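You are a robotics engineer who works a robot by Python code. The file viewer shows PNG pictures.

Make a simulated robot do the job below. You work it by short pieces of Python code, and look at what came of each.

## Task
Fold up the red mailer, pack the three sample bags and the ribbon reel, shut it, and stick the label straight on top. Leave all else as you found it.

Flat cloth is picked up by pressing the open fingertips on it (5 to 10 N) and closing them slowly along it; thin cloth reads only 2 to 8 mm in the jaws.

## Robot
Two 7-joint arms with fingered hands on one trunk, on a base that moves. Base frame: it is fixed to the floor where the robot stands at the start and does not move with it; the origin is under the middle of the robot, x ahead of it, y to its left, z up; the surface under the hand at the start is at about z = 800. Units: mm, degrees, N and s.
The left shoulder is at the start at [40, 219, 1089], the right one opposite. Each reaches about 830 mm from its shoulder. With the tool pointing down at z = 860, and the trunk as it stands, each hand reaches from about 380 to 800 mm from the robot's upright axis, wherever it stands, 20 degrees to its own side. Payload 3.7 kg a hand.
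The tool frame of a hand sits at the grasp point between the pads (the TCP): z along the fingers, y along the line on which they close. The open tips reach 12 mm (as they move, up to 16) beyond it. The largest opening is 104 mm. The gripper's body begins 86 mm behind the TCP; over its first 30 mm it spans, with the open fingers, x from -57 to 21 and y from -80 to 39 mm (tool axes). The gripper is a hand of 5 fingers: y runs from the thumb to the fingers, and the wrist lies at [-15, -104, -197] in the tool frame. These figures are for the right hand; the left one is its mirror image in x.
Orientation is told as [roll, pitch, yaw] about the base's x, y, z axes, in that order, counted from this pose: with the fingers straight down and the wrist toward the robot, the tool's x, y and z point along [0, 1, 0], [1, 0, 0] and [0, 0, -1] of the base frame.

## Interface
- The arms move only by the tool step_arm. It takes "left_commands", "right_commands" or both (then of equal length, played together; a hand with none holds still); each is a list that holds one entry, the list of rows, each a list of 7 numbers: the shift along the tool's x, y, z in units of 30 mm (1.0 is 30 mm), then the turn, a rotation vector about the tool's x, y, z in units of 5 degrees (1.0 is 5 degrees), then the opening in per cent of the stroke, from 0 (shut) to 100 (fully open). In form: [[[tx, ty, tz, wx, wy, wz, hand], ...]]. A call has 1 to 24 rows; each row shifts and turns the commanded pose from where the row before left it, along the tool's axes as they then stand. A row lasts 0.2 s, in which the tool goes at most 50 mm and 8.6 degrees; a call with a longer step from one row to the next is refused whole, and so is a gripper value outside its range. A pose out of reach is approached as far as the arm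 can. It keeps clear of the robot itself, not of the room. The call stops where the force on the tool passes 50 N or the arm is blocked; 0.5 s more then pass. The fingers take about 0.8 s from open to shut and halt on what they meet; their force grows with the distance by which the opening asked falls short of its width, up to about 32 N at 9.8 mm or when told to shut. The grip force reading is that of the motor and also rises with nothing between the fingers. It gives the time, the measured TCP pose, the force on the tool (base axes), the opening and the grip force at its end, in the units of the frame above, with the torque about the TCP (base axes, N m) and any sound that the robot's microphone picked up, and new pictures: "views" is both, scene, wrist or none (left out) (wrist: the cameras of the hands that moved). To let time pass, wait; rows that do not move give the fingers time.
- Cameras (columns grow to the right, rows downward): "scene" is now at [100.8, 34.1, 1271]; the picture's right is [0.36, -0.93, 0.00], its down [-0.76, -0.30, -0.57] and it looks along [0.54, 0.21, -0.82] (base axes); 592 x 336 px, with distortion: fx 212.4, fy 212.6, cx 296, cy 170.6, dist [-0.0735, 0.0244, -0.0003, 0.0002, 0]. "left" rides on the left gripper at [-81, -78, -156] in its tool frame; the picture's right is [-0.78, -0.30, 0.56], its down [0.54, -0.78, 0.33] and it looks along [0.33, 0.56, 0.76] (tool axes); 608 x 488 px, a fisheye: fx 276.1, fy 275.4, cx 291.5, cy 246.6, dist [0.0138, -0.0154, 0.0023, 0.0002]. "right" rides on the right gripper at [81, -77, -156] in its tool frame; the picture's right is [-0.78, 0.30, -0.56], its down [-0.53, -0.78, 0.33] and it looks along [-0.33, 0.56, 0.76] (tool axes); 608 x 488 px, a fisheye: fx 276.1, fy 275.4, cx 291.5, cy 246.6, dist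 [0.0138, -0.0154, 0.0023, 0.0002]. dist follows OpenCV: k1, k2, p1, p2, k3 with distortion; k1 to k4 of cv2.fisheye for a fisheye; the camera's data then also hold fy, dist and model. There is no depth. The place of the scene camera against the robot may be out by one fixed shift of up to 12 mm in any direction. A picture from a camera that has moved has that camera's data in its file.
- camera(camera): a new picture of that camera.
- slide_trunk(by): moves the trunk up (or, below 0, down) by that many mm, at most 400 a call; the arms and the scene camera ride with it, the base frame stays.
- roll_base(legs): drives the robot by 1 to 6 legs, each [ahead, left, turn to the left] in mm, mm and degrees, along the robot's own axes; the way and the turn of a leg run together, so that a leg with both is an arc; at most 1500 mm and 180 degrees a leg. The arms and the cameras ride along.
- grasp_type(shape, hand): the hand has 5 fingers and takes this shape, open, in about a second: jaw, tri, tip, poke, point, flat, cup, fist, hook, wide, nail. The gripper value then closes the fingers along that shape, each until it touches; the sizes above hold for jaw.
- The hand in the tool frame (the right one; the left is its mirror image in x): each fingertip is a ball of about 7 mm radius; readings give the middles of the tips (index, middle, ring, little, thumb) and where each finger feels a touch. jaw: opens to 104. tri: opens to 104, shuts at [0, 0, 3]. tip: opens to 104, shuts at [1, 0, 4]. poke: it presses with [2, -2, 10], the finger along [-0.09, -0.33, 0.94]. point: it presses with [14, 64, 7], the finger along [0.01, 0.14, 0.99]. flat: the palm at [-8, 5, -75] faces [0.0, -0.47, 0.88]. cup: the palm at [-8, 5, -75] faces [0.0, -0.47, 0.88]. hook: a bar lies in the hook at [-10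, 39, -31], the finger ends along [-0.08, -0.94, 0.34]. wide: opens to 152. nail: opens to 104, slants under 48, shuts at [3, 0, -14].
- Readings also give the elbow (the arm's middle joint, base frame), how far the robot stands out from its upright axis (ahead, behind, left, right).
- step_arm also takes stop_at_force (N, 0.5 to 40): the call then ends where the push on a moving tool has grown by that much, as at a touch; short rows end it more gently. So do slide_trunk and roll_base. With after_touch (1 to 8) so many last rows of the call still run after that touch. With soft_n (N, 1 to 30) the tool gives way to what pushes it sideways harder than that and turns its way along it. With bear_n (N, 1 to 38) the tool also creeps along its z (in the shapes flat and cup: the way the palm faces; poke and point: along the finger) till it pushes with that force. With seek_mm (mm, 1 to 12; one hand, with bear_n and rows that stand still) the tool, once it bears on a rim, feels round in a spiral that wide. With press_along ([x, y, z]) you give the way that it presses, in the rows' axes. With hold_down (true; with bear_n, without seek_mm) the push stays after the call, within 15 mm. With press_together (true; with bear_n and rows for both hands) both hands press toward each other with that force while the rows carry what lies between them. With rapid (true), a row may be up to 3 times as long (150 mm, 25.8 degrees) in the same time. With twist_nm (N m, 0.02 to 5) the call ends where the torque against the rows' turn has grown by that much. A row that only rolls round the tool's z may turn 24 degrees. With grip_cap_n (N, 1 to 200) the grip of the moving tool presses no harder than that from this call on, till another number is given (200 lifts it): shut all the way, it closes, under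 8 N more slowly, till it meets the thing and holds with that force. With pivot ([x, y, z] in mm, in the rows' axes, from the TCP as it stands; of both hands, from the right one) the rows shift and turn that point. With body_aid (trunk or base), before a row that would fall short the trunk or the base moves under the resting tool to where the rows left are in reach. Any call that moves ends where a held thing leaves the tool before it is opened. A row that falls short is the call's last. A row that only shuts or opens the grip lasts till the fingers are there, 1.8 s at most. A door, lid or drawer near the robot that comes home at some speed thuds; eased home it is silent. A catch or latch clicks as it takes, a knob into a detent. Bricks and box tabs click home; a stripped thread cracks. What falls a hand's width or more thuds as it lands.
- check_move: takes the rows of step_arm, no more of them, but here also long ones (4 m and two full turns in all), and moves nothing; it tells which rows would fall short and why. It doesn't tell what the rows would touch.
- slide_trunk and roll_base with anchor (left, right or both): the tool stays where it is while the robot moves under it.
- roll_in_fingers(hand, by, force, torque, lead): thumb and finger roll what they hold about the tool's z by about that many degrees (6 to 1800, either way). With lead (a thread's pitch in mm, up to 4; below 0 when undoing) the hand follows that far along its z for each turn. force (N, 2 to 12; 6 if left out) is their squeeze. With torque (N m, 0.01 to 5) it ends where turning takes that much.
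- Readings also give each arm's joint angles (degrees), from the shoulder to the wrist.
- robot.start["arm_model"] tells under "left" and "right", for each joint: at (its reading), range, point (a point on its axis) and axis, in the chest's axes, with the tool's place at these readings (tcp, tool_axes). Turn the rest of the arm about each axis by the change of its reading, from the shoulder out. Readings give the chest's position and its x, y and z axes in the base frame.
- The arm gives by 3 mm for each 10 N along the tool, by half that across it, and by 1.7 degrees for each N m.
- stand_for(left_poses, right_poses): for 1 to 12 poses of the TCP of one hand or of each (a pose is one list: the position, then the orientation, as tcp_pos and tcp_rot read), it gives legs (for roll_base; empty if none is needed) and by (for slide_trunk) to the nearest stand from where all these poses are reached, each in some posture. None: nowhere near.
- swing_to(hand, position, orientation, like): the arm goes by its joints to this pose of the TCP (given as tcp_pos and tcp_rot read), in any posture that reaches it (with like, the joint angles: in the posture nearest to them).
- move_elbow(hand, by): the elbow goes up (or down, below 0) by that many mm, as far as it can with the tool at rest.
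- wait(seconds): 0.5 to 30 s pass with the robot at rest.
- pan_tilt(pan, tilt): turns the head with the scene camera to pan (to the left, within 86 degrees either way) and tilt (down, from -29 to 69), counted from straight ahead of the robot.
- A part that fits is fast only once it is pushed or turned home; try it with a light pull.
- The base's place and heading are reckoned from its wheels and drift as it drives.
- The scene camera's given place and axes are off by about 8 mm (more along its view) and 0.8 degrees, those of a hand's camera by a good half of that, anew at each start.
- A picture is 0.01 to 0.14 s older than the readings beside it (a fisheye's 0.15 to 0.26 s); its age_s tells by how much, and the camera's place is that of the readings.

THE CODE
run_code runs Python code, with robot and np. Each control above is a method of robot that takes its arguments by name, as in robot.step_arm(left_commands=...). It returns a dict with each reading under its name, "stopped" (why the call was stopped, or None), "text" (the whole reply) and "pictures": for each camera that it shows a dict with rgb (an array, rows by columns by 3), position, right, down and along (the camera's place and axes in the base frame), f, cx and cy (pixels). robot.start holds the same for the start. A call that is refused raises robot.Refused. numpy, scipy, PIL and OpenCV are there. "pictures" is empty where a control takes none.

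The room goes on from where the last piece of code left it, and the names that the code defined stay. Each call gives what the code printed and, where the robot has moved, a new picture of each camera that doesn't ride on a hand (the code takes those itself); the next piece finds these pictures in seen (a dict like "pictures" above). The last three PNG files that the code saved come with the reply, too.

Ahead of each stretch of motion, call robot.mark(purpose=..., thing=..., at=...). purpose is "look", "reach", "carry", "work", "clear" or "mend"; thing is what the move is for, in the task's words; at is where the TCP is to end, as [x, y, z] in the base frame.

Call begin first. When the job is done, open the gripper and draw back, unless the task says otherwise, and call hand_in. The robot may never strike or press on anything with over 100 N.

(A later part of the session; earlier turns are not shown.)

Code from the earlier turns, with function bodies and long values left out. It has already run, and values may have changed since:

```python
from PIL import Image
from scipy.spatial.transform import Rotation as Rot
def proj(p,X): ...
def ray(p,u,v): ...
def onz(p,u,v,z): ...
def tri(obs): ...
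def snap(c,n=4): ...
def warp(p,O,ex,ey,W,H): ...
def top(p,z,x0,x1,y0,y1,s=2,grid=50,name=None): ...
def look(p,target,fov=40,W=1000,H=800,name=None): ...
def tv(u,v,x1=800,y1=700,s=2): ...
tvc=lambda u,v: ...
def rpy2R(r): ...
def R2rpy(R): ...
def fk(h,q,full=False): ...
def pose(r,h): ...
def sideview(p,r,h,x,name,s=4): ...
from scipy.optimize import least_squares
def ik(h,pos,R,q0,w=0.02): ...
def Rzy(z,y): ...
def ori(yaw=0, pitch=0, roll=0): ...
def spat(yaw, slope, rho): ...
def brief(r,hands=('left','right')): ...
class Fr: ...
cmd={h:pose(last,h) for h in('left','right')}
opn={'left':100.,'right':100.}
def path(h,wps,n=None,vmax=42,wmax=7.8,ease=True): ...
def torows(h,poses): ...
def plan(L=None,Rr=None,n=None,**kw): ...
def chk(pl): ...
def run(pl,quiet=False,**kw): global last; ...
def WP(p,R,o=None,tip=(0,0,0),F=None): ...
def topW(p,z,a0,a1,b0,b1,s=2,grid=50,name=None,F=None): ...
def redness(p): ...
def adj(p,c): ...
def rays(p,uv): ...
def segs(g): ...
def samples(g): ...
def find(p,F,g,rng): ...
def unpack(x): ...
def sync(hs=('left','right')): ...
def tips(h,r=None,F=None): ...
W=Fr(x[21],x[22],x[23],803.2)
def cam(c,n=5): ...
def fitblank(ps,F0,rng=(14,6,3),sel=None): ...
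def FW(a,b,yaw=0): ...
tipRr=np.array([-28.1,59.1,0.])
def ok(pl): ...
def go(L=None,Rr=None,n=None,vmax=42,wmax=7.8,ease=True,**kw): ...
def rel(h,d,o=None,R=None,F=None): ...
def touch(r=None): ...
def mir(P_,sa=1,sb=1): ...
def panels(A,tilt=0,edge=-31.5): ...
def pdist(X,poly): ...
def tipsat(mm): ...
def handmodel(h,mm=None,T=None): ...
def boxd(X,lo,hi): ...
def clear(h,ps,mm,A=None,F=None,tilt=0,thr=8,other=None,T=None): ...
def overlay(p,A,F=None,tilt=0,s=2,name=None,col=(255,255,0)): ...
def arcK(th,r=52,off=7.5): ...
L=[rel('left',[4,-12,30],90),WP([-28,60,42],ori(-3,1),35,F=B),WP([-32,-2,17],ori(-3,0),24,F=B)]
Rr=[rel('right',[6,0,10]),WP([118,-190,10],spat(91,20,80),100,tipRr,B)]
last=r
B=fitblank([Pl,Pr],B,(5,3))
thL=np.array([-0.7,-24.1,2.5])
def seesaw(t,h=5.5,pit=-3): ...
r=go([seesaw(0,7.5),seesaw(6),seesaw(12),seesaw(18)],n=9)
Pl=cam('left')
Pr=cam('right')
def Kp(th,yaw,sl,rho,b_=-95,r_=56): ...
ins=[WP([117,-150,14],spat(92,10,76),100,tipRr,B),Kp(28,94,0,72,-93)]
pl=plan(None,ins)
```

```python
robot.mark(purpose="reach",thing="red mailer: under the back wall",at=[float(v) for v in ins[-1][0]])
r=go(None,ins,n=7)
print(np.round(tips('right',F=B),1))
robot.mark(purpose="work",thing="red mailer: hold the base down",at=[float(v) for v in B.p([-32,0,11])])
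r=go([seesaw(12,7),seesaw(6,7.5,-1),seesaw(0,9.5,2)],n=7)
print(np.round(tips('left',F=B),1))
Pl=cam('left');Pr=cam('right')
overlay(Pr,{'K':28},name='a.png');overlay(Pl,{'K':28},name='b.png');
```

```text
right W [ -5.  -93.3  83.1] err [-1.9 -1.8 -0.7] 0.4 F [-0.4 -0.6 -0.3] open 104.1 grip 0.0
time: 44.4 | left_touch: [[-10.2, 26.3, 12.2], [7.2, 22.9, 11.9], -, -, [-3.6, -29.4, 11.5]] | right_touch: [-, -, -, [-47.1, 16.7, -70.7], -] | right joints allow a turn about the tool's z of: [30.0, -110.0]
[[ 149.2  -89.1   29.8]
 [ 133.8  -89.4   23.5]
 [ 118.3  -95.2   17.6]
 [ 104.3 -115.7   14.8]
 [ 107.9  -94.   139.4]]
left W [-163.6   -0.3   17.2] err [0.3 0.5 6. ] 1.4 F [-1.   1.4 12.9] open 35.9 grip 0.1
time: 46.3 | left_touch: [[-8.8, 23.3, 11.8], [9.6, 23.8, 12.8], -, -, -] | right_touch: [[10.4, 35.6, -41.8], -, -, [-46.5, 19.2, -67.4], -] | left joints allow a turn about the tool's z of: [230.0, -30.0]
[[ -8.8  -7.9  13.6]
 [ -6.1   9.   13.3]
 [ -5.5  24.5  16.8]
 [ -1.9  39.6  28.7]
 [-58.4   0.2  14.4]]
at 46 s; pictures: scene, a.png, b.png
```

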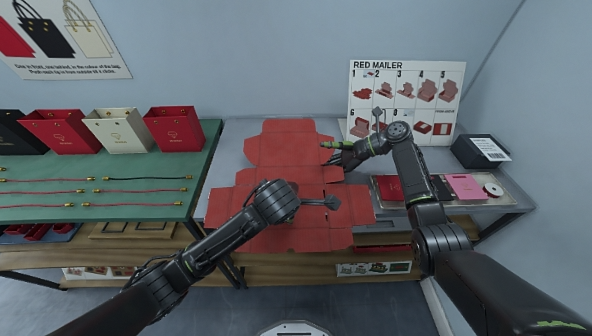

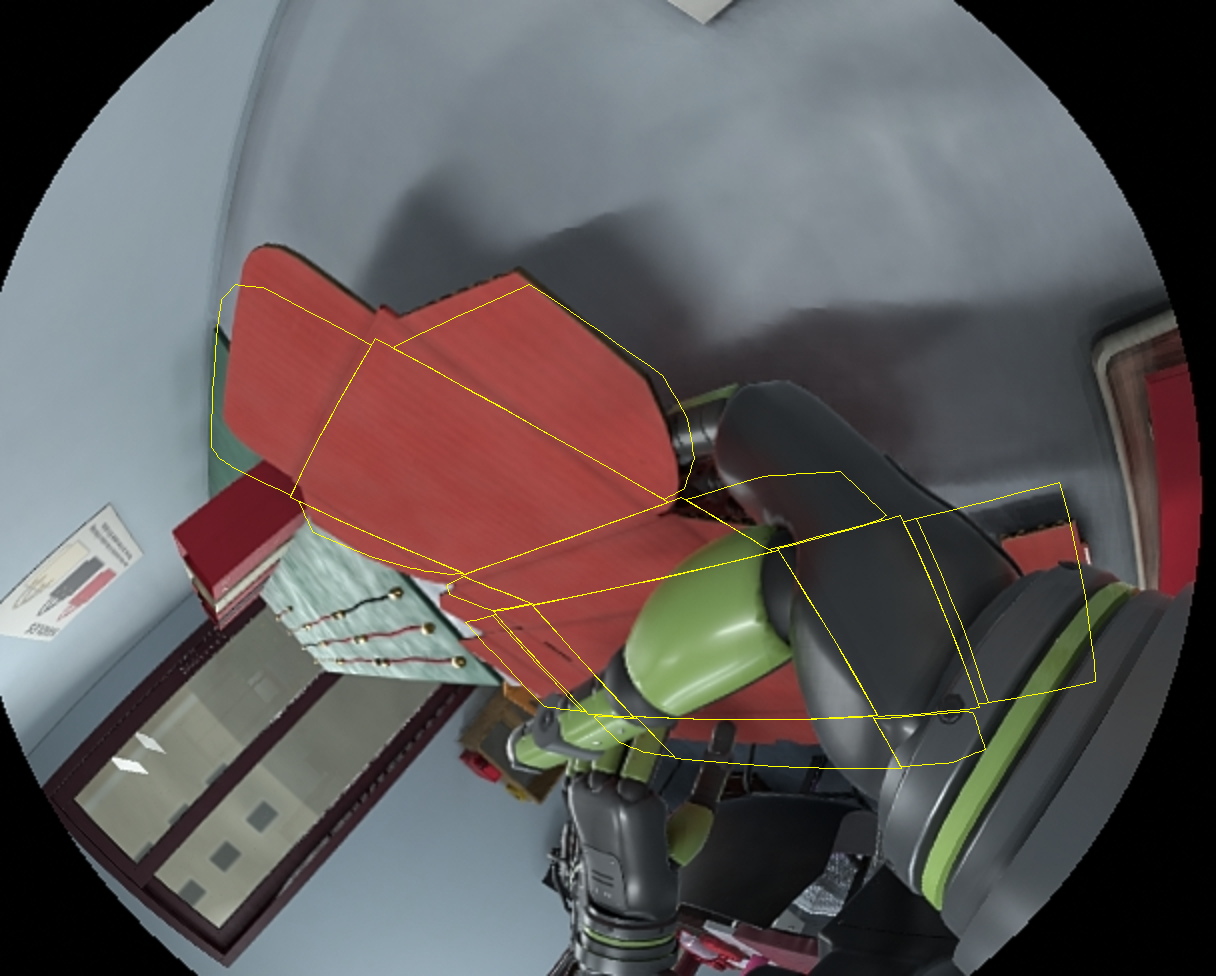

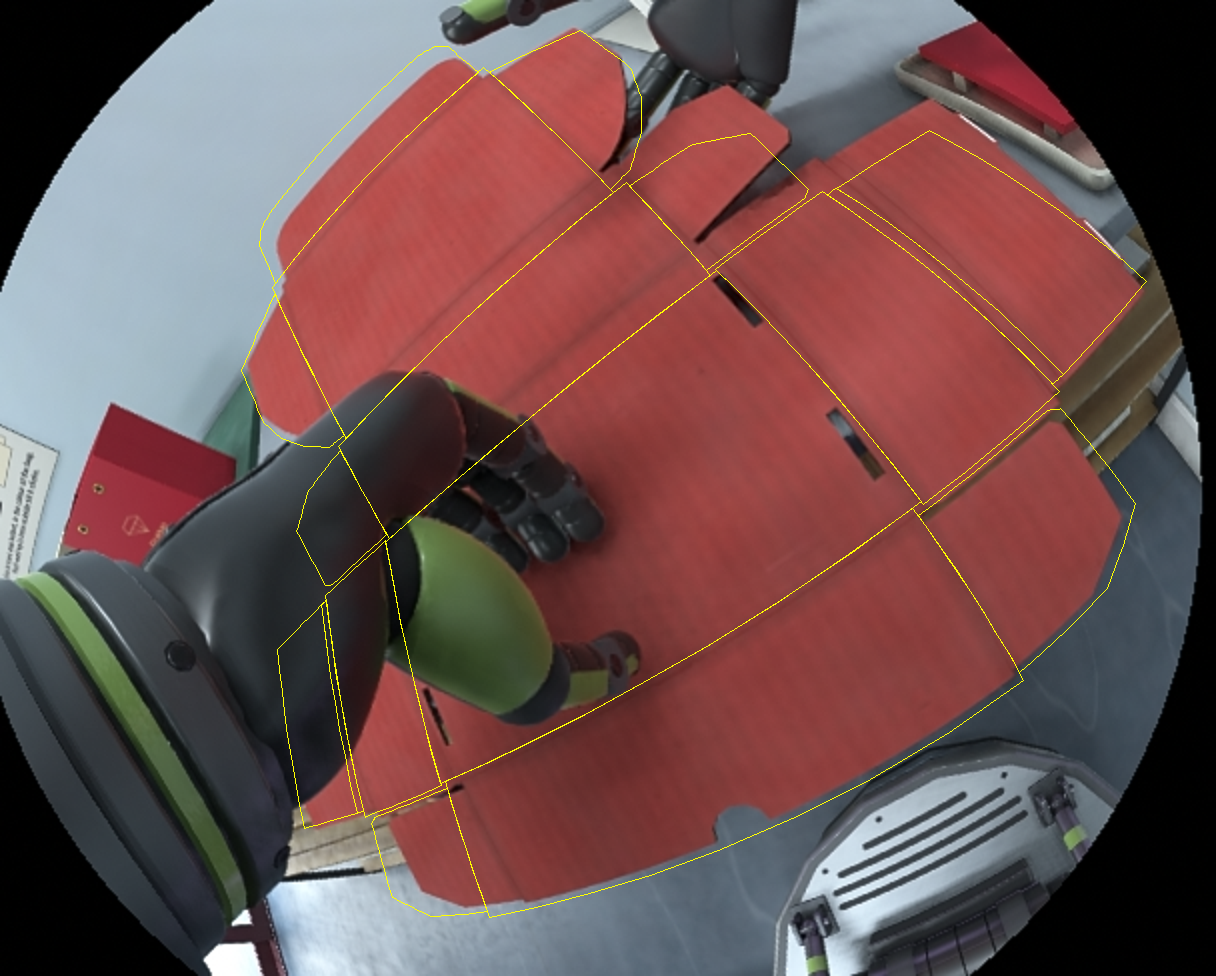

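```python
print(W.R.T@np.array(last['right_ft_force']),W.R.T@np.array(last['right_ft_torque']),W.R.T@np.array(last['left_ft_force']),W.R.T@np.array(last['left_ft_torque']))
def pt(A,n,xy,tilt=0,T=None):
    T=T or panels(A,tilt)[1];R,t=T[n];return R@np.array([xy[0],xy[1],-0.5])+t
def fitpts(obs,A,free,F=None,tilt=0,s=2,prior=0.02):
    """obs: (picture, panel, flat xy, u, v) with u,v in pictures enlarged s times; free: angle names, 'tilt','a','b','yaw'"""
    F=F or B;w=W.inv(F.o);base={'tilt':tilt,'a':w[0],'b':w[1],'yaw':F.yaw-W.yaw};x0=np.array([base[k] if k in base else A.get(k,0) for k in free],float)
    def get(x):
        d=dict(base);A2=dict(A)
        for k,v in zip(free,x): (d if k in base else A2)[k]=float(v)
        return A2,FW(d['a'],d['b'],d['yaw']),d['tilt']
    def f(x):
        A2,F2,t=get(x);T=panels(A2,t,-162.5-W.inv(F2.o)[0])[1]
        return np.r_[np.concatenate([proj(p,F2.p(pt(A2,n,xy,T=T)))-((np.array([u,v])+.5)/s-.5) for p,n,xy,u,v in obs]),(x-x0)*prior]
    r_=least_squares(f,x0,loss='soft_l1');print({k:round(float(v),1) for k,v in zip(free,r_.x)},'res',np.round(np.linalg.norm(r_.fun[:2*len(obs)].reshape(-1,2),axis=1),1));return get(r_.x)
obs=[(Pl,'F',(-129.5,-105),1005,662),(Pl,'F',(-129.5,105),527,900),(Pl,'base',(-66.5,-106),912,507),(Pl,'base',(66.5,-106),697,242),(Pl,'iR',(61,-239),933,99),(Pl,'iR',(-61,-239),1145,283),(Pl,'lid',(259,-97.5),490,68),(Pl,'eKR',(111.5,-167),726,86),(Pl,'dR',(233,-152),580,30),
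(Pr,'lid',(259,-97.5),384,306),(Pr,'dR',(233,-152),518,270),(Pr,'lid',(130,-98),660,514)]
A_,F_,t_=fitpts(obs,{'K':15},['tilt','a','b','yaw','K','lid','eKR','dR'],tilt=10)
```

```text
[ 0.55944518  0.54499642 -2.5       ] [ 0.11831928 -0.0223729   0.02      ] [-0.9594638  1.4069219 12.9      ] [-0.02796    -0.26854839  0.03      ]
{'tilt': 13.9, 'a': -131.9, 'b': -0.5, 'yaw': -0.1, 'K': 0.6, 'lid': 5.2, 'eKR': 17.6, 'dR': 5.7} res [7.5 0.6 4.6 0.5 2.5 4.8 2.5 0.5 1.7 2.6 1.4 1.2]
at 46 s; pictures: none, as the robot has not moved
```

```python
robot.mark(purpose="reach",thing="red mailer: base, to hold it down farther in",at=[float(v) for v in B.p([-72,-15,8])])
cmd['left']=seesaw(0,9.5,2)[:2]
r=go([rel('left',[0,0,9]),WP([-45,-4,35],ori(-5,5),50,F=B),WP([-70,-15,46],ori(-8,10),90,F=B)],[rel('right',[0,0,-6]),rel('right',[0,0,-6])],n=6)
r=robot.grasp_type(shape='flat',hand='left');last=r;opn['left']=100
print(r['left_fingertips'],r['left_opening']);print(np.round(tips('left',F=B),1))
Pl=cam('left');Pr=cam('right')
overlay(Pr,{},tilt=12,name='a.png');overlay(Pl,{},tilt=12,name='b.png');
```

```text
left W [-202.2  -12.1   44.8] err [-1.2  2.2 -1.2] 0.2 F [-0.1 -0.7 -0.1] open 135.8 grip 0.1
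right W [ -3.6 -93.   78.9] err [-0.4 -1.4  1.1] 0.4 F [ 1.  -0.4  0.4] open 103.2 grip 0.0
time: 48.2 | left joints allow a turn about the tool's z of: [230.0, -10.0] | right joints allow a turn about the tool's z of: [30.0, -110.0]
[[-10.9, 95.8, -23.8], [9.4, 103.4, -17.0], [31.9, 94.6, -20.8], [53.1, 71.9, -32.3], [-52.1, 49.1, -44.3]] 96.0
[[ 24.8 -37.8  51.2]
 [ 33.9 -18.6  43.2]
 [ 29.2   4.8  48.5]
 [ 12.1  28.7  63.8]
 [-23.  -72.6  79.6]]
at 49 s; pictures: scene, a.png, b.png
```

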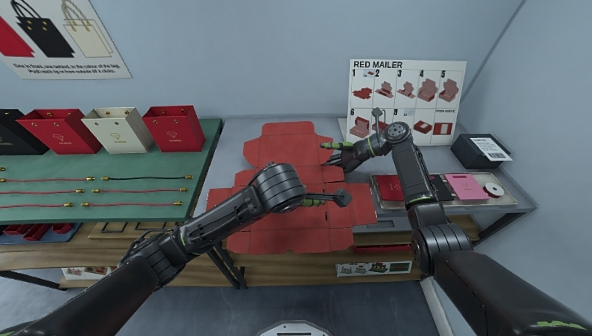

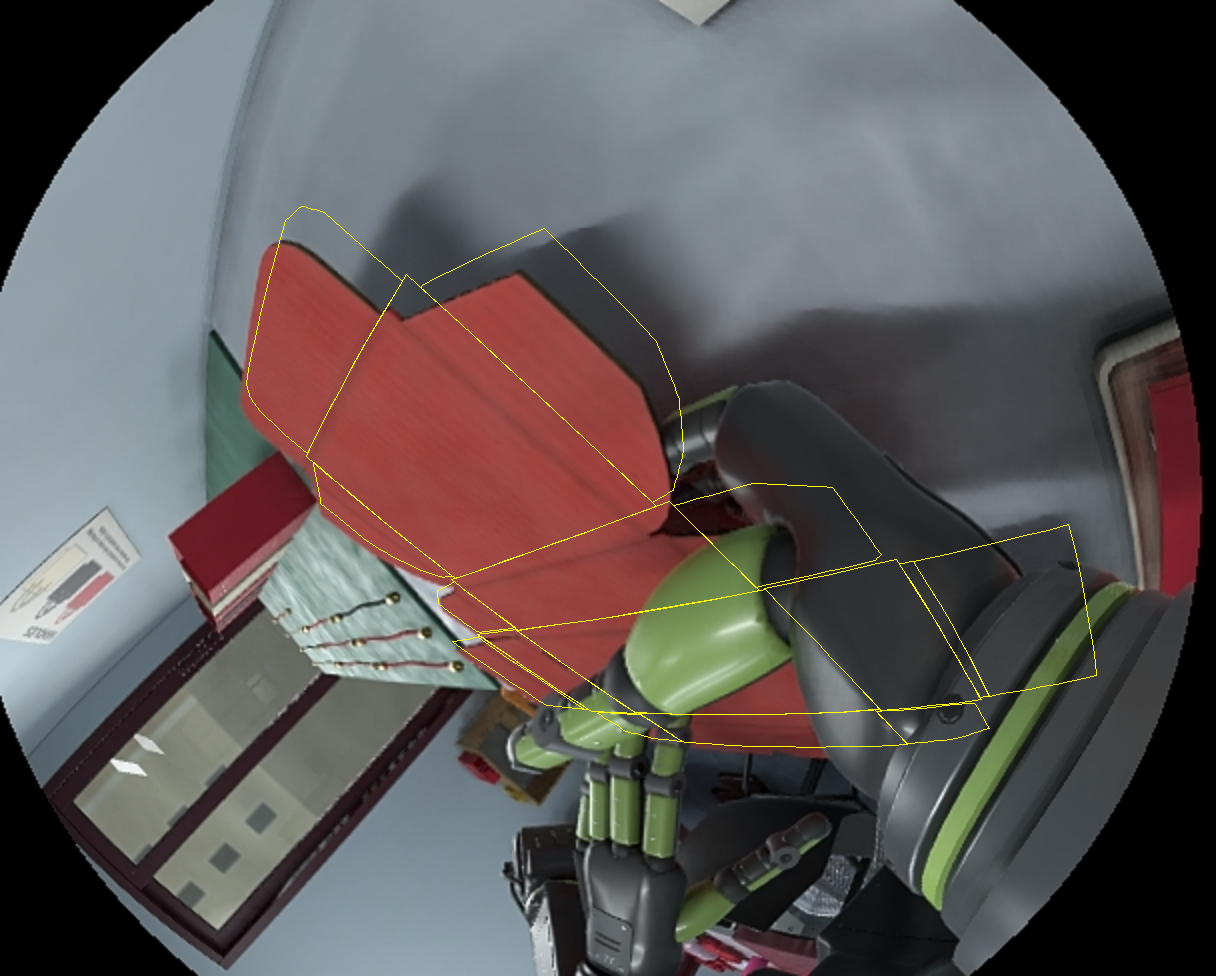

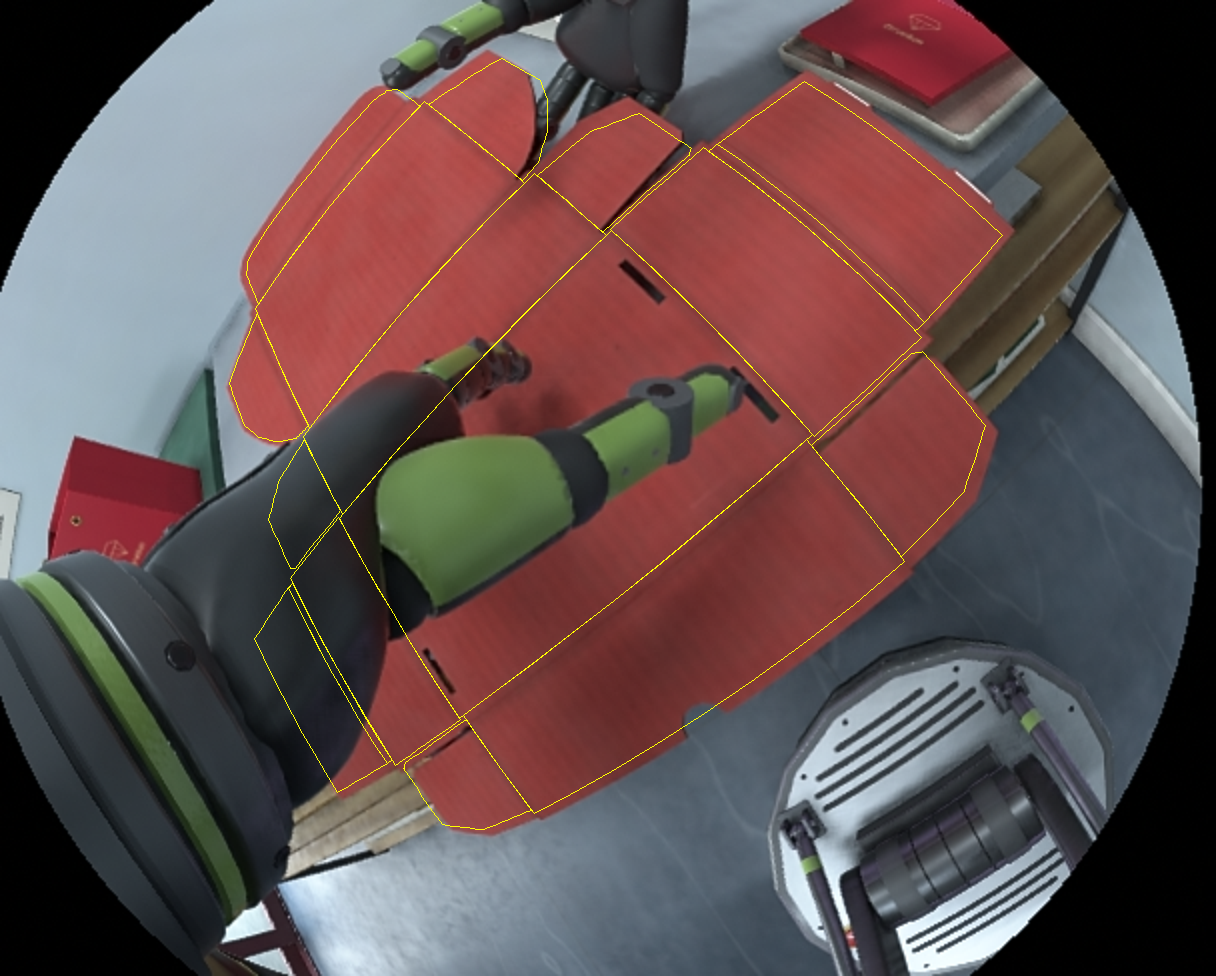

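```python
midF=np.array([9.4,103.4,-17.])
B=FW(-135,0,0)
robot.mark(purpose="work",thing="red mailer: hold the base down",at=[float(v) for v in WP([32,-15,5],ori(-8,14),100,midF,B)[0]])
sync(['left'])
r=go([WP([32,-15,28],ori(-8,14),100,midF,B),WP([32,-15,6],ori(-8,14),100,midF,B)],n=6)
def hold(h,n,rows=4,o=None):
    p,R=cmd[h];o=opn[h] if o is None else o
    return run({h:[(p,R,o)]*rows},bear_n=n,hold_down=True,press_along=[float(v) for v in R.T@np.array([0,0,-1.])])
r=hold('left',18)
print(np.round(tips('left',F=B),1),np.round(tips('right',F=B),1));print(W.R.T@np.array(last['right_ft_force']))
Pl=cam('left');Pr=cam('right')
overlay(Pr,{'K':22},name='a.png');overlay(Pl,{'K':22},name='b.png');
```

```text
left W [-206.1  -12.4   15.8] err [ 1.6 -2.6  1.3] 1.3 F [-2.4  0.2  6.2] open 0.0 grip 0.0
time: 50.8 | left_touch: [-, [11.2, 109.9, -17.7], -, -, -] | right_touch: [[9.7, 37.8, -38.0], -, -, [-46.9, 20.5, -65.4], -] | left joints allow a turn about the tool's z of: [220.0, -110.0]
left W [-205.5  -10.9    8.5] err [ 2.2 -1.1 -6. ] 2.3 F [-1.6  1.5  9.8] open 0.0 grip 0.1
time: 52.1 | left_mean force: [-2.27, 0.45, 8.64] | left_still pressing with: 18 | left_touch: [-, [10.8, 109.0, -18.3], -, -, -] | right_mean force: [0.06, 0.32, -4.04] | right_touch: [[8.8, 37.2, -35.9], -, -, [-47.1, 22.5, -62.9], -] | left joints allow a turn about the tool's z of: [220.0, -110.0]
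[[ 25.7 -36.   13.4]
 [ 39.7 -14.3   8.2]
 [ 34.1   7.4  12.6]
 [ 16.7  32.8  28.5]
 [-11.2 -59.4  42.5]] [[ 154.7  -87.4   23.2]
 [ 138.3  -87.7   18.1]
 [ 122.9  -93.5   12.2]
 [ 108.9 -114.     9.3]
 [ 112.   -92.3  134.2]]
[ 0.4392717   0.35642724 -3.8       ]
at 52 s; pictures: scene, a.png, b.png
```

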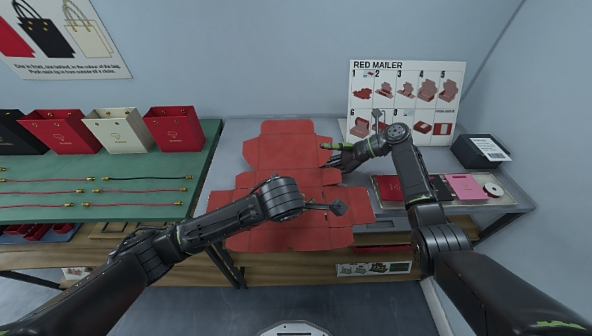

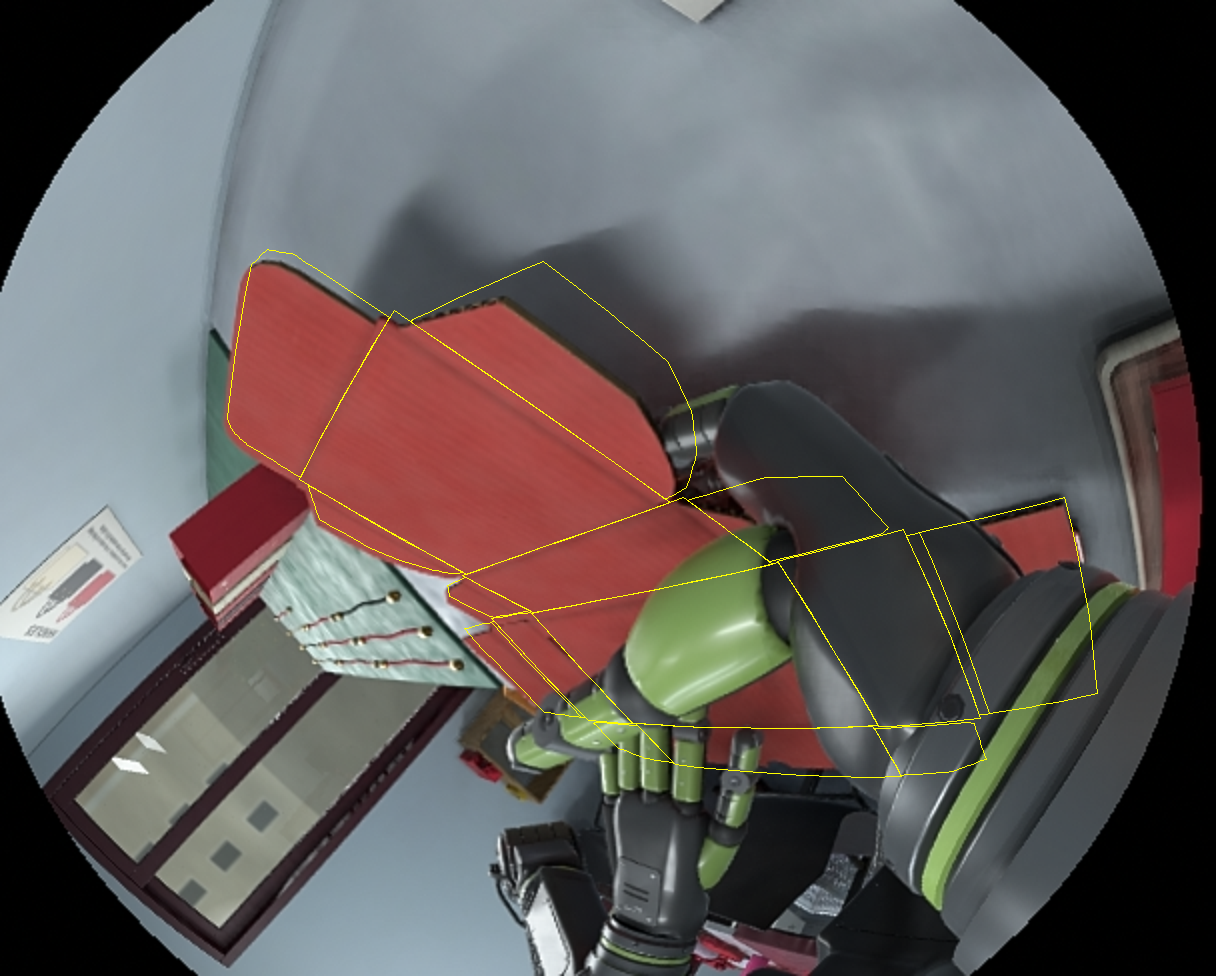

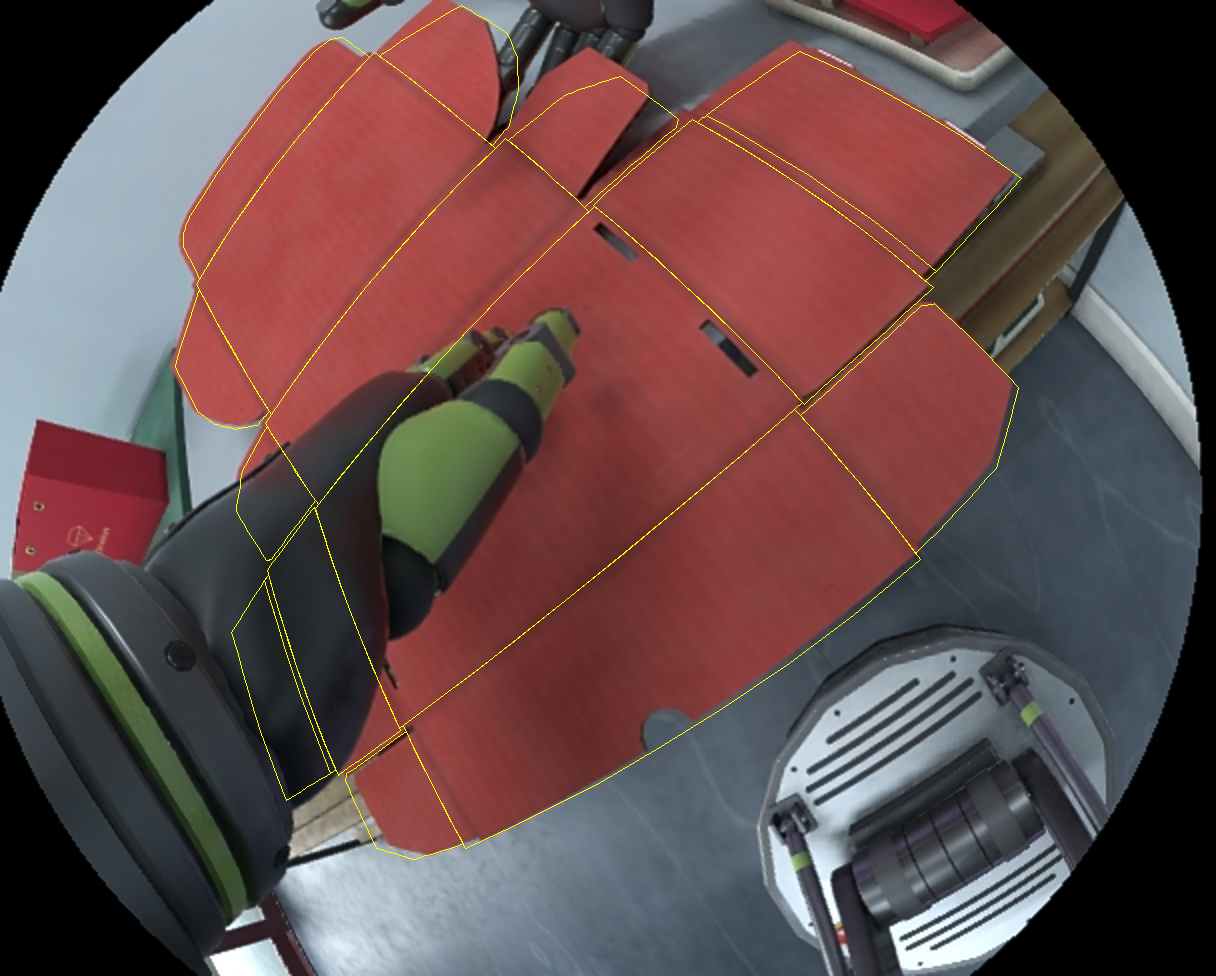

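```python
r=hold('left',20,5)
print(np.round(tips('left',F=B),1))
robot.mark(purpose="work",thing="red mailer: fold the back wall up",at=[float(v) for v in Kp(115,106,16,4)[0]])
r=go(None,[Kp(35,97,-2,66,-94),Kp(55,102,-4,50,-93),Kp(75,105,0,35,-93)],n=12)
print(np.round(tips('right',F=B),1),W.R.T@np.array(last['left_ft_force']))
Pl=cam('left');Pr=cam('right')
overlay(Pr,{'K':75},name='a.png');overlay(Pl,{'K':75},name='b.png');
```

```text
left W [-205.5  -13.1    1.2] err [ 0.1 -2.2 -7.3] 1.6 F [-2.2  1.5 16.1] open 0.0 grip 0.0
time: 53.6 | left_mean force: [-1.96, 1.21, 13.85] | left_still pressing with: 20 | left_touch: [-, [11.7, 109.0, -17.4], -, -, -] | right_mean force: [-0.07, 0.26, -4.31] | right_touch: [[8.1, 38.7, -38.0], -, -, [-47.4, 23.6, -59.3], -] | left joints allow a turn about the tool's z of: [220.0, -20.0]
[[ 25.8 -37.6   8.6]
 [ 40.  -14.9   3.8]
 [ 33.9   5.9   8. ]
 [ 15.9  31.2  23.4]
 [-12.1 -61.8  36.9]]
right W [ -80.8 -103.7  108. ] err [-2.8 -2.4 -0.3] 0.3 F [ 4.8 -0.9 -3.4] open 101.2 grip 0.1
time: 56.5 | left_still pressing with: 20 | left_touch: [-, [10.8, 106.8, -16.1], -, -, -] | right_touch: [-, -, [-28.8, 55.4, 0.2], [-44.0, 52.4, -16.2], -] | right joints allow a turn about the tool's z of: [90.0, -100.0]
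[[  95.4  -88.1   84.8]
 [  94.3  -89.1   65.4]
 [  86.7  -95.9   51.2]
 [  80.  -116.8   42.2]
 [   6.  -113.5  142. ]] [-2.5157018   2.87597713 21.1       ]
at 57 s; pictures: scene, a.png, b.png
```

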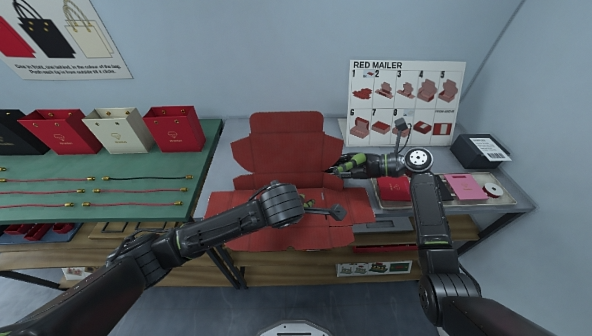

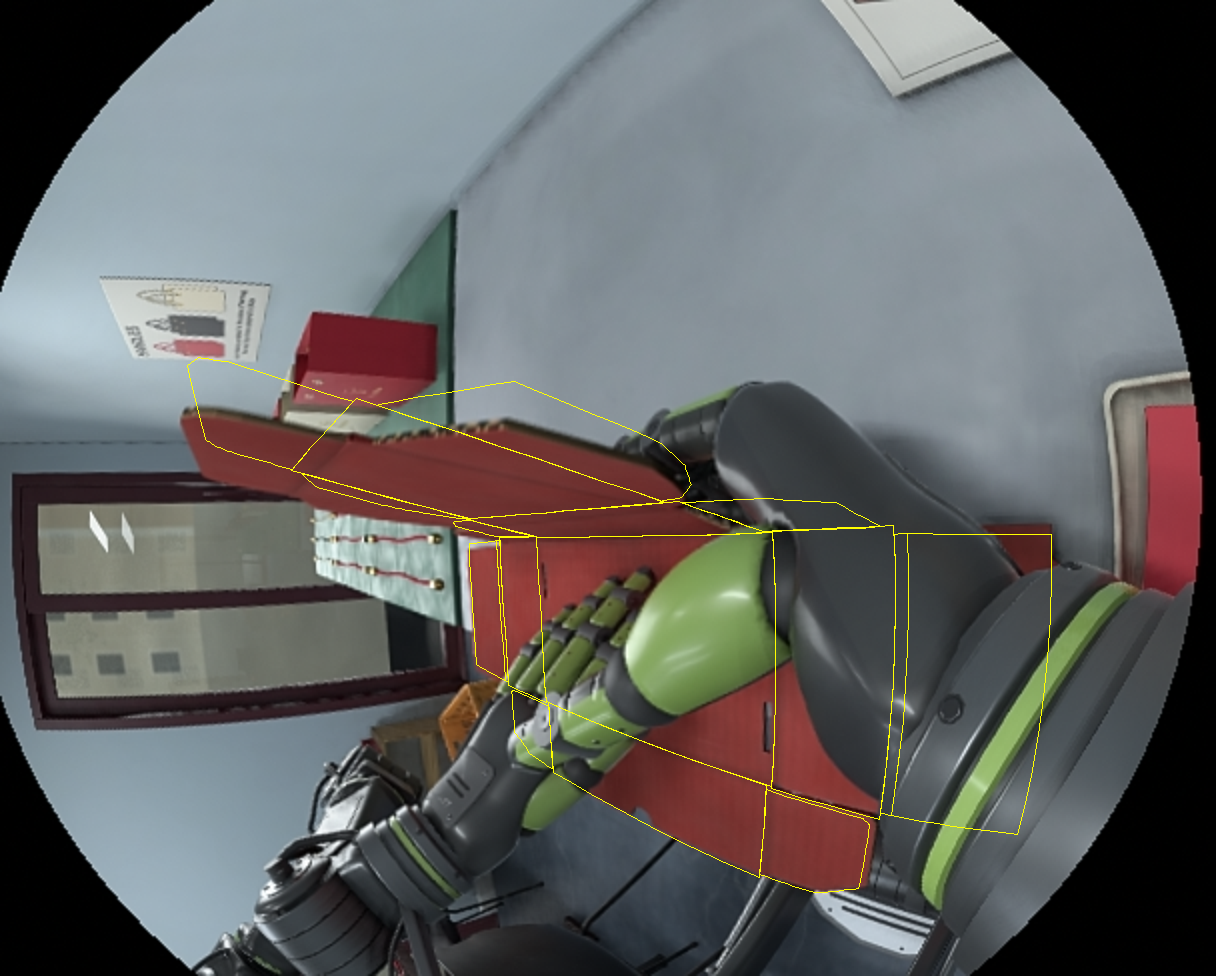

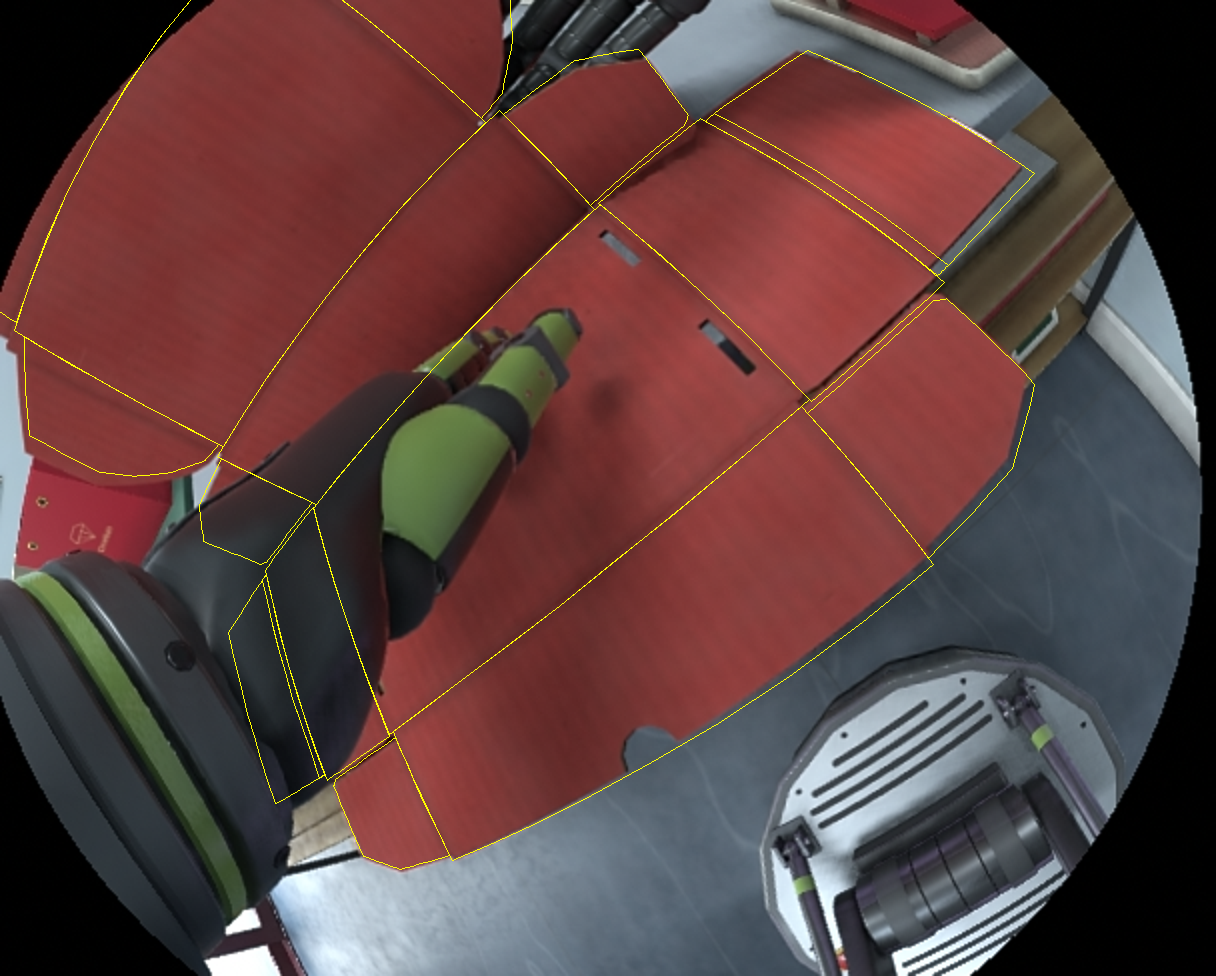

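```python
B=FW(-133.5,0,0)
r=go(None,[Kp(95,106,8,20,-92),Kp(110,106,14,9,-92),Kp(119,105,18,3,-92)],n=10)
print(np.round(tips('right',F=B),1),W.R.T@np.array(last['left_ft_force']))
Pl=cam('left');Pr=cam('right')
overlay(Pr,{'K':117},name='a.png');overlay(Pl,{'K':117},name='b.png');
```

```text
right W [-144.4 -100.7   87.6] err [ 1.3 -3.1  6.2] 1.5 F [ 9.9 -0.7  2.5] open 102.2 grip 0.0
time: 59.3 | left_still pressing with: 20 | left_touch: [-, [9.8, 104.0, -12.4], -, -, -] | right_touch: [-, [-11.7, 56.1, 4.7], [-28.1, 56.6, 0.3], [-41.7, 47.8, -14.0], -] | right joints allow a turn about the tool's z of: [170.0, -100.0]
[[  45.2  -82.    91.3]
 [  48.6  -87.2   74.7]
 [  50.4  -94.3   60.2]
 [  45.1 -117.4   52.2]
 [ -68.8 -113.1   87.9]] [-6.00507104  1.22846317 20.2       ]
at 59 s; pictures: scene, a.png, b.png
```

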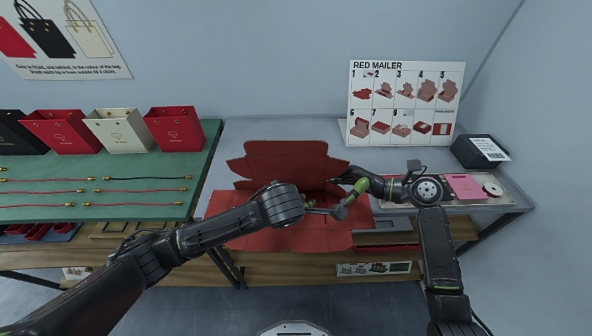

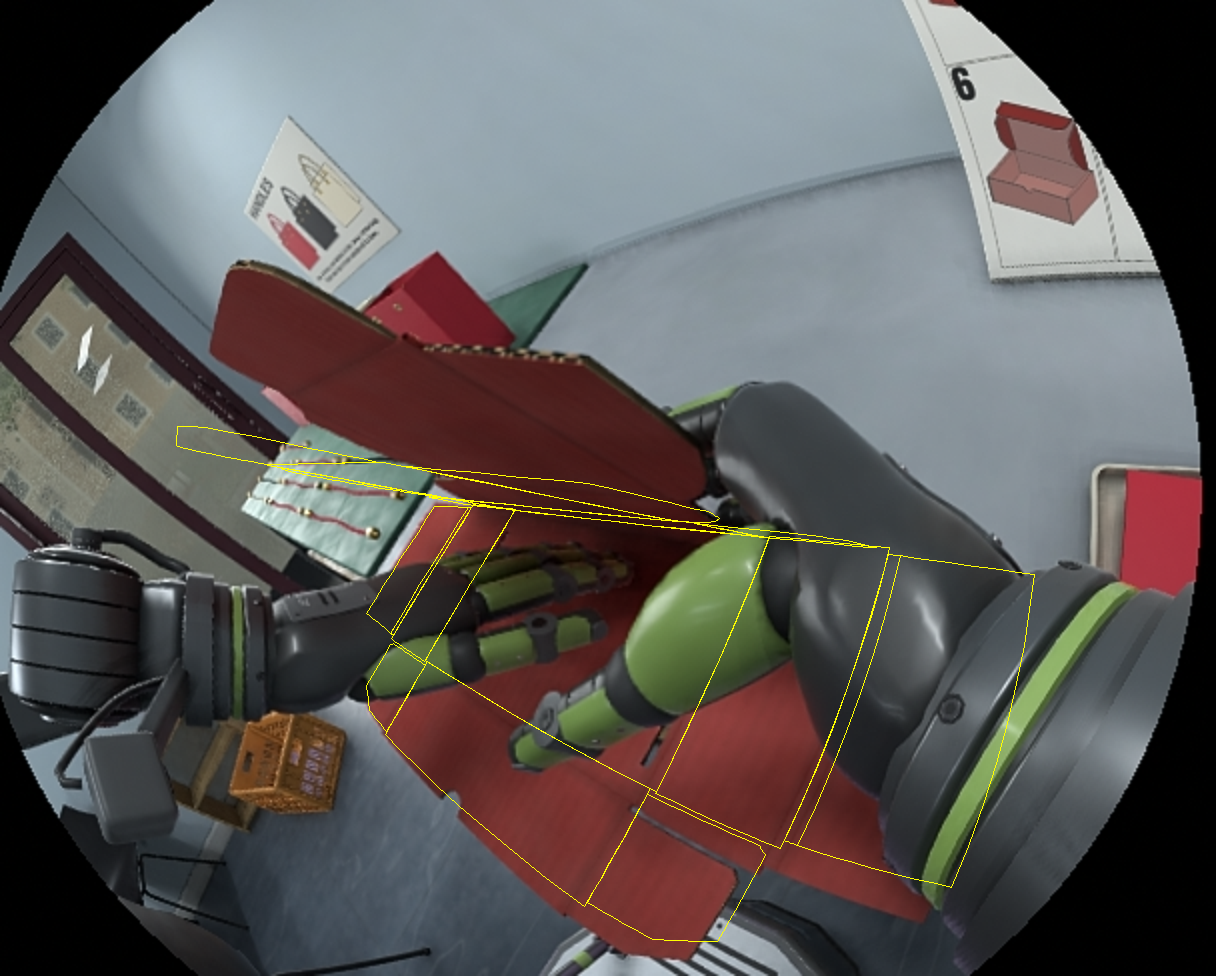

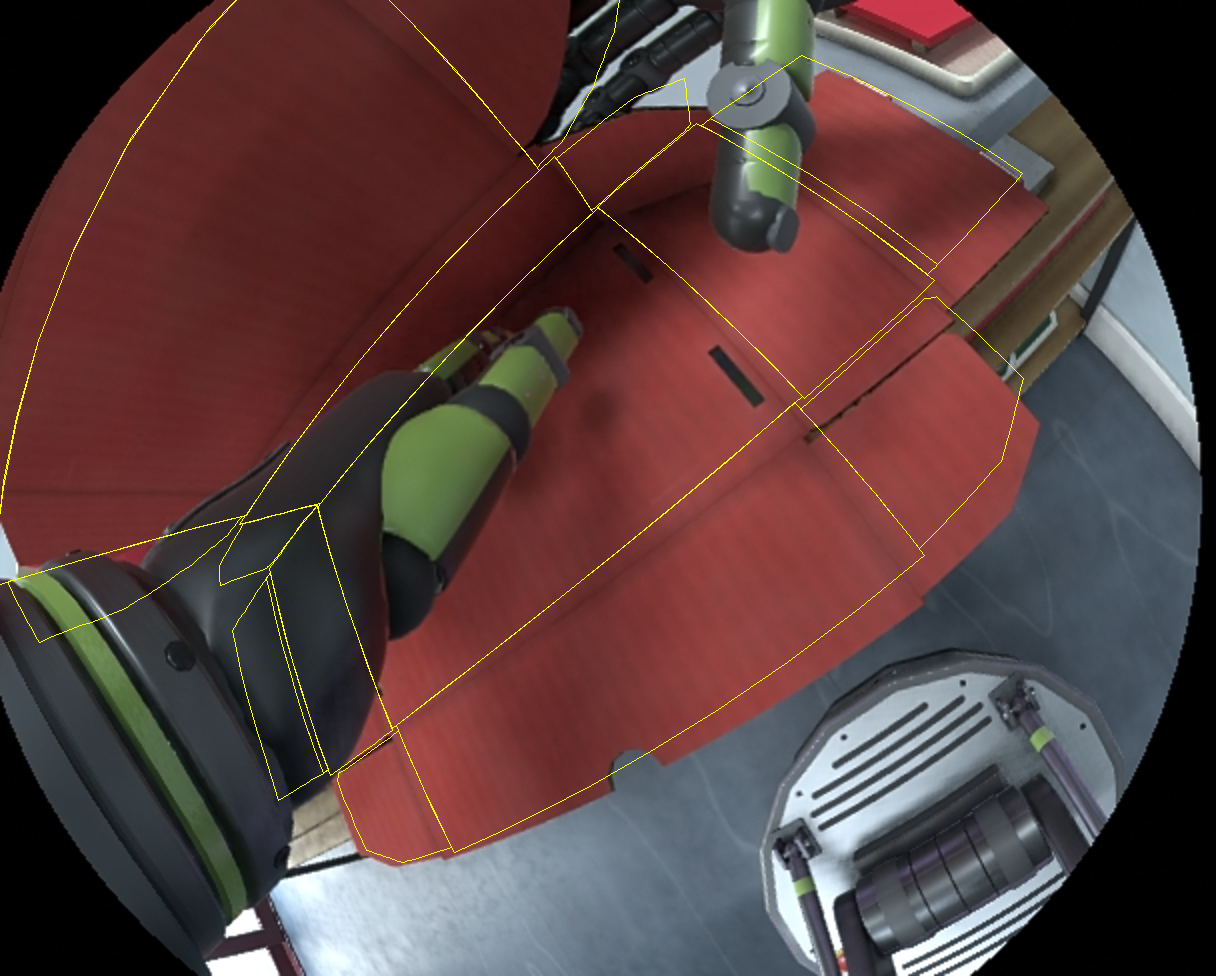

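```python
obs=[(Pl,'F',(-129.5,-105),922,604),(Pl,'F',(-129.5,105),447,859),(Pl,'base',(-67,-105),806,441),(Pl,'iR',(61,-239),826,70),(Pl,'iR',(-61,-239),1049,208),(Pl,'eFR',(-111.5,-167),1039,426),(Pl,'base',(49,-101.5),617,246),(Pl,'base',(-49,-101.5),759,403),(Pl,'lid',(131,-97.5),520,155),
(Pr,'lid',(259,-97.5),402,337),(Pr,'dR',(233,-152),585,360),(Pr,'F',(-129.5,-105),565,915),(Pr,'iR',(-61,-239),922,921),(Pr,'tuck',(313,-84),240,263)]
A_,F_,t_=fitpts(obs,{'K':100},['a','b','yaw','K','lid','dR','tuck'])
im=overlay(Pl,A_,F_,s=4).crop((900,0,2000,800));im.save('a.png')
Image.fromarray(Pl['rgb']).resize((2432,1952),Image.BICUBIC).crop((900,0,2000,800)).point(lambda v:min(255,v*1.7)).save('b.png')
```

```text
{'a': -140.0, 'b': 3.3, 'yaw': -2.3, 'K': 101.3, 'lid': 2.6, 'dR': 0.4, 'tuck': 1.5} res [1.  1.8 1.9 1.9 1.4 1.1 0.9 1.7 0.5 3.3 5.5 2.5 3.4 0.1]
at 59 s; pictures: a.png, b.png
```

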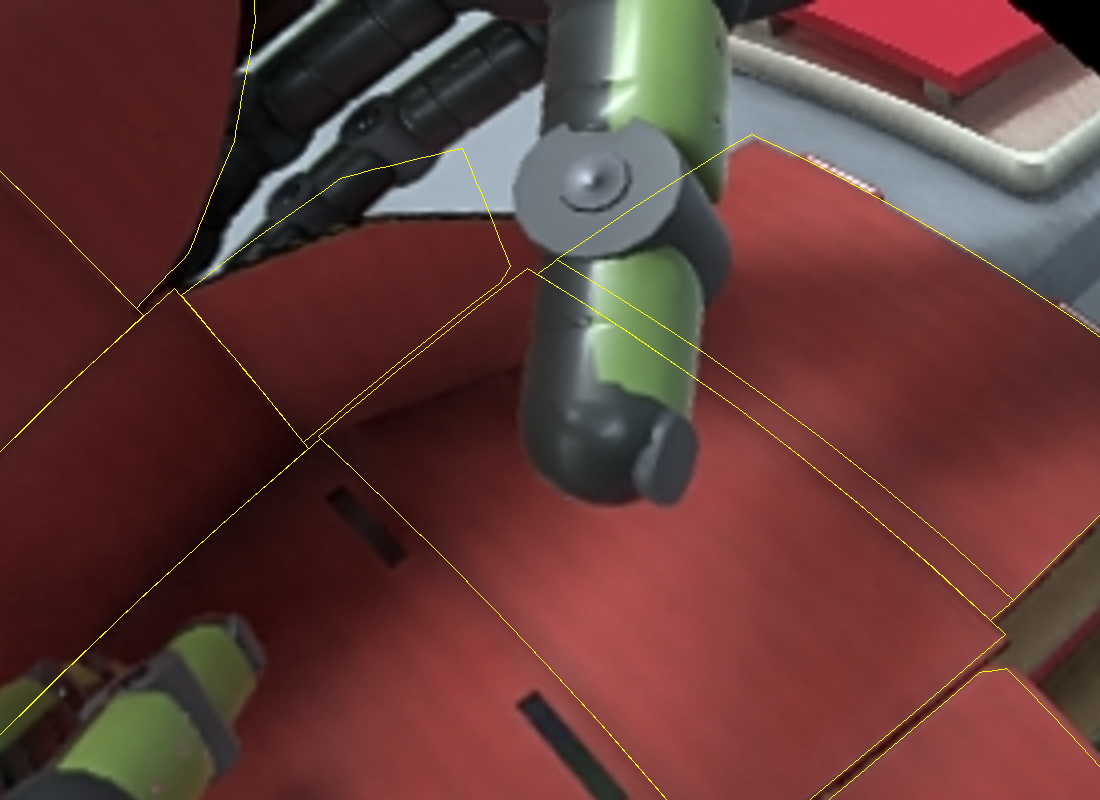

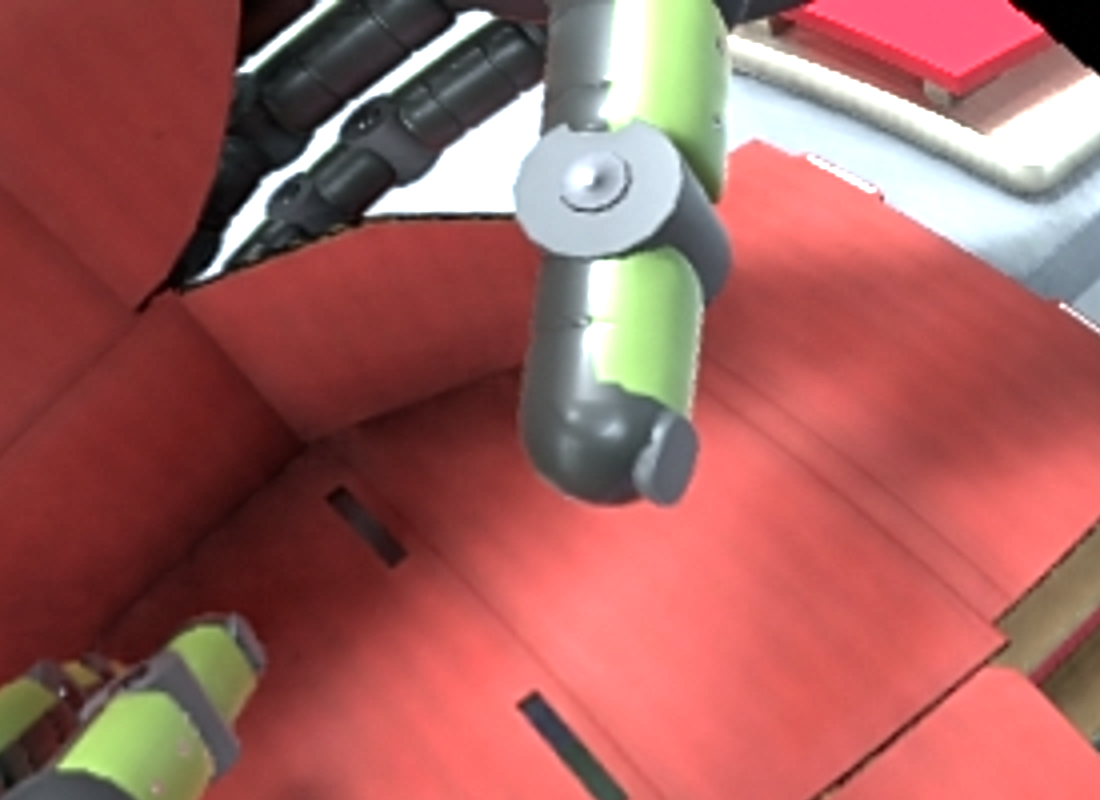

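```python
B=F_
r=go(None,[Kp(100,104,14,10,-92),Kp(85,102,10,18,-92)],n=7)
print(np.round(tips('right',F=B),1),W.R.T@np.array(last['left_ft_force']))
Pl=cam('left');Pr=cam('right')
overlay(Pr,{'K':83},name='a.png');overlay(Pl,{'K':83},name='b.png');
```

```text
right W [-114.7  -93.    96.8] err [-1.6 -0.9 -1.8] 0.8 F [ 2.9 -3.4  1.1] open 101.2 grip 0.1
time: 61.2 | left_still pressing with: 20 | left_touch: [-, [10.9, 105.4, -14.8], -, -, -] | right_touch: [-, -, -, [-41.8, 44.4, -12.7], -] | right joints allow a turn about the tool's z of: [140.0, -110.0]
[[  84.1  -82.6   83.6]
 [  79.4  -85.5   66.6]
 [  73.6  -92.4   52. ]
 [  67.1 -112.6   46. ]
 [ -26.9 -102.1  114.5]] [-7.3457664  1.8707528 18.1      ]
at 61 s; pictures: scene, a.png, b.png
```

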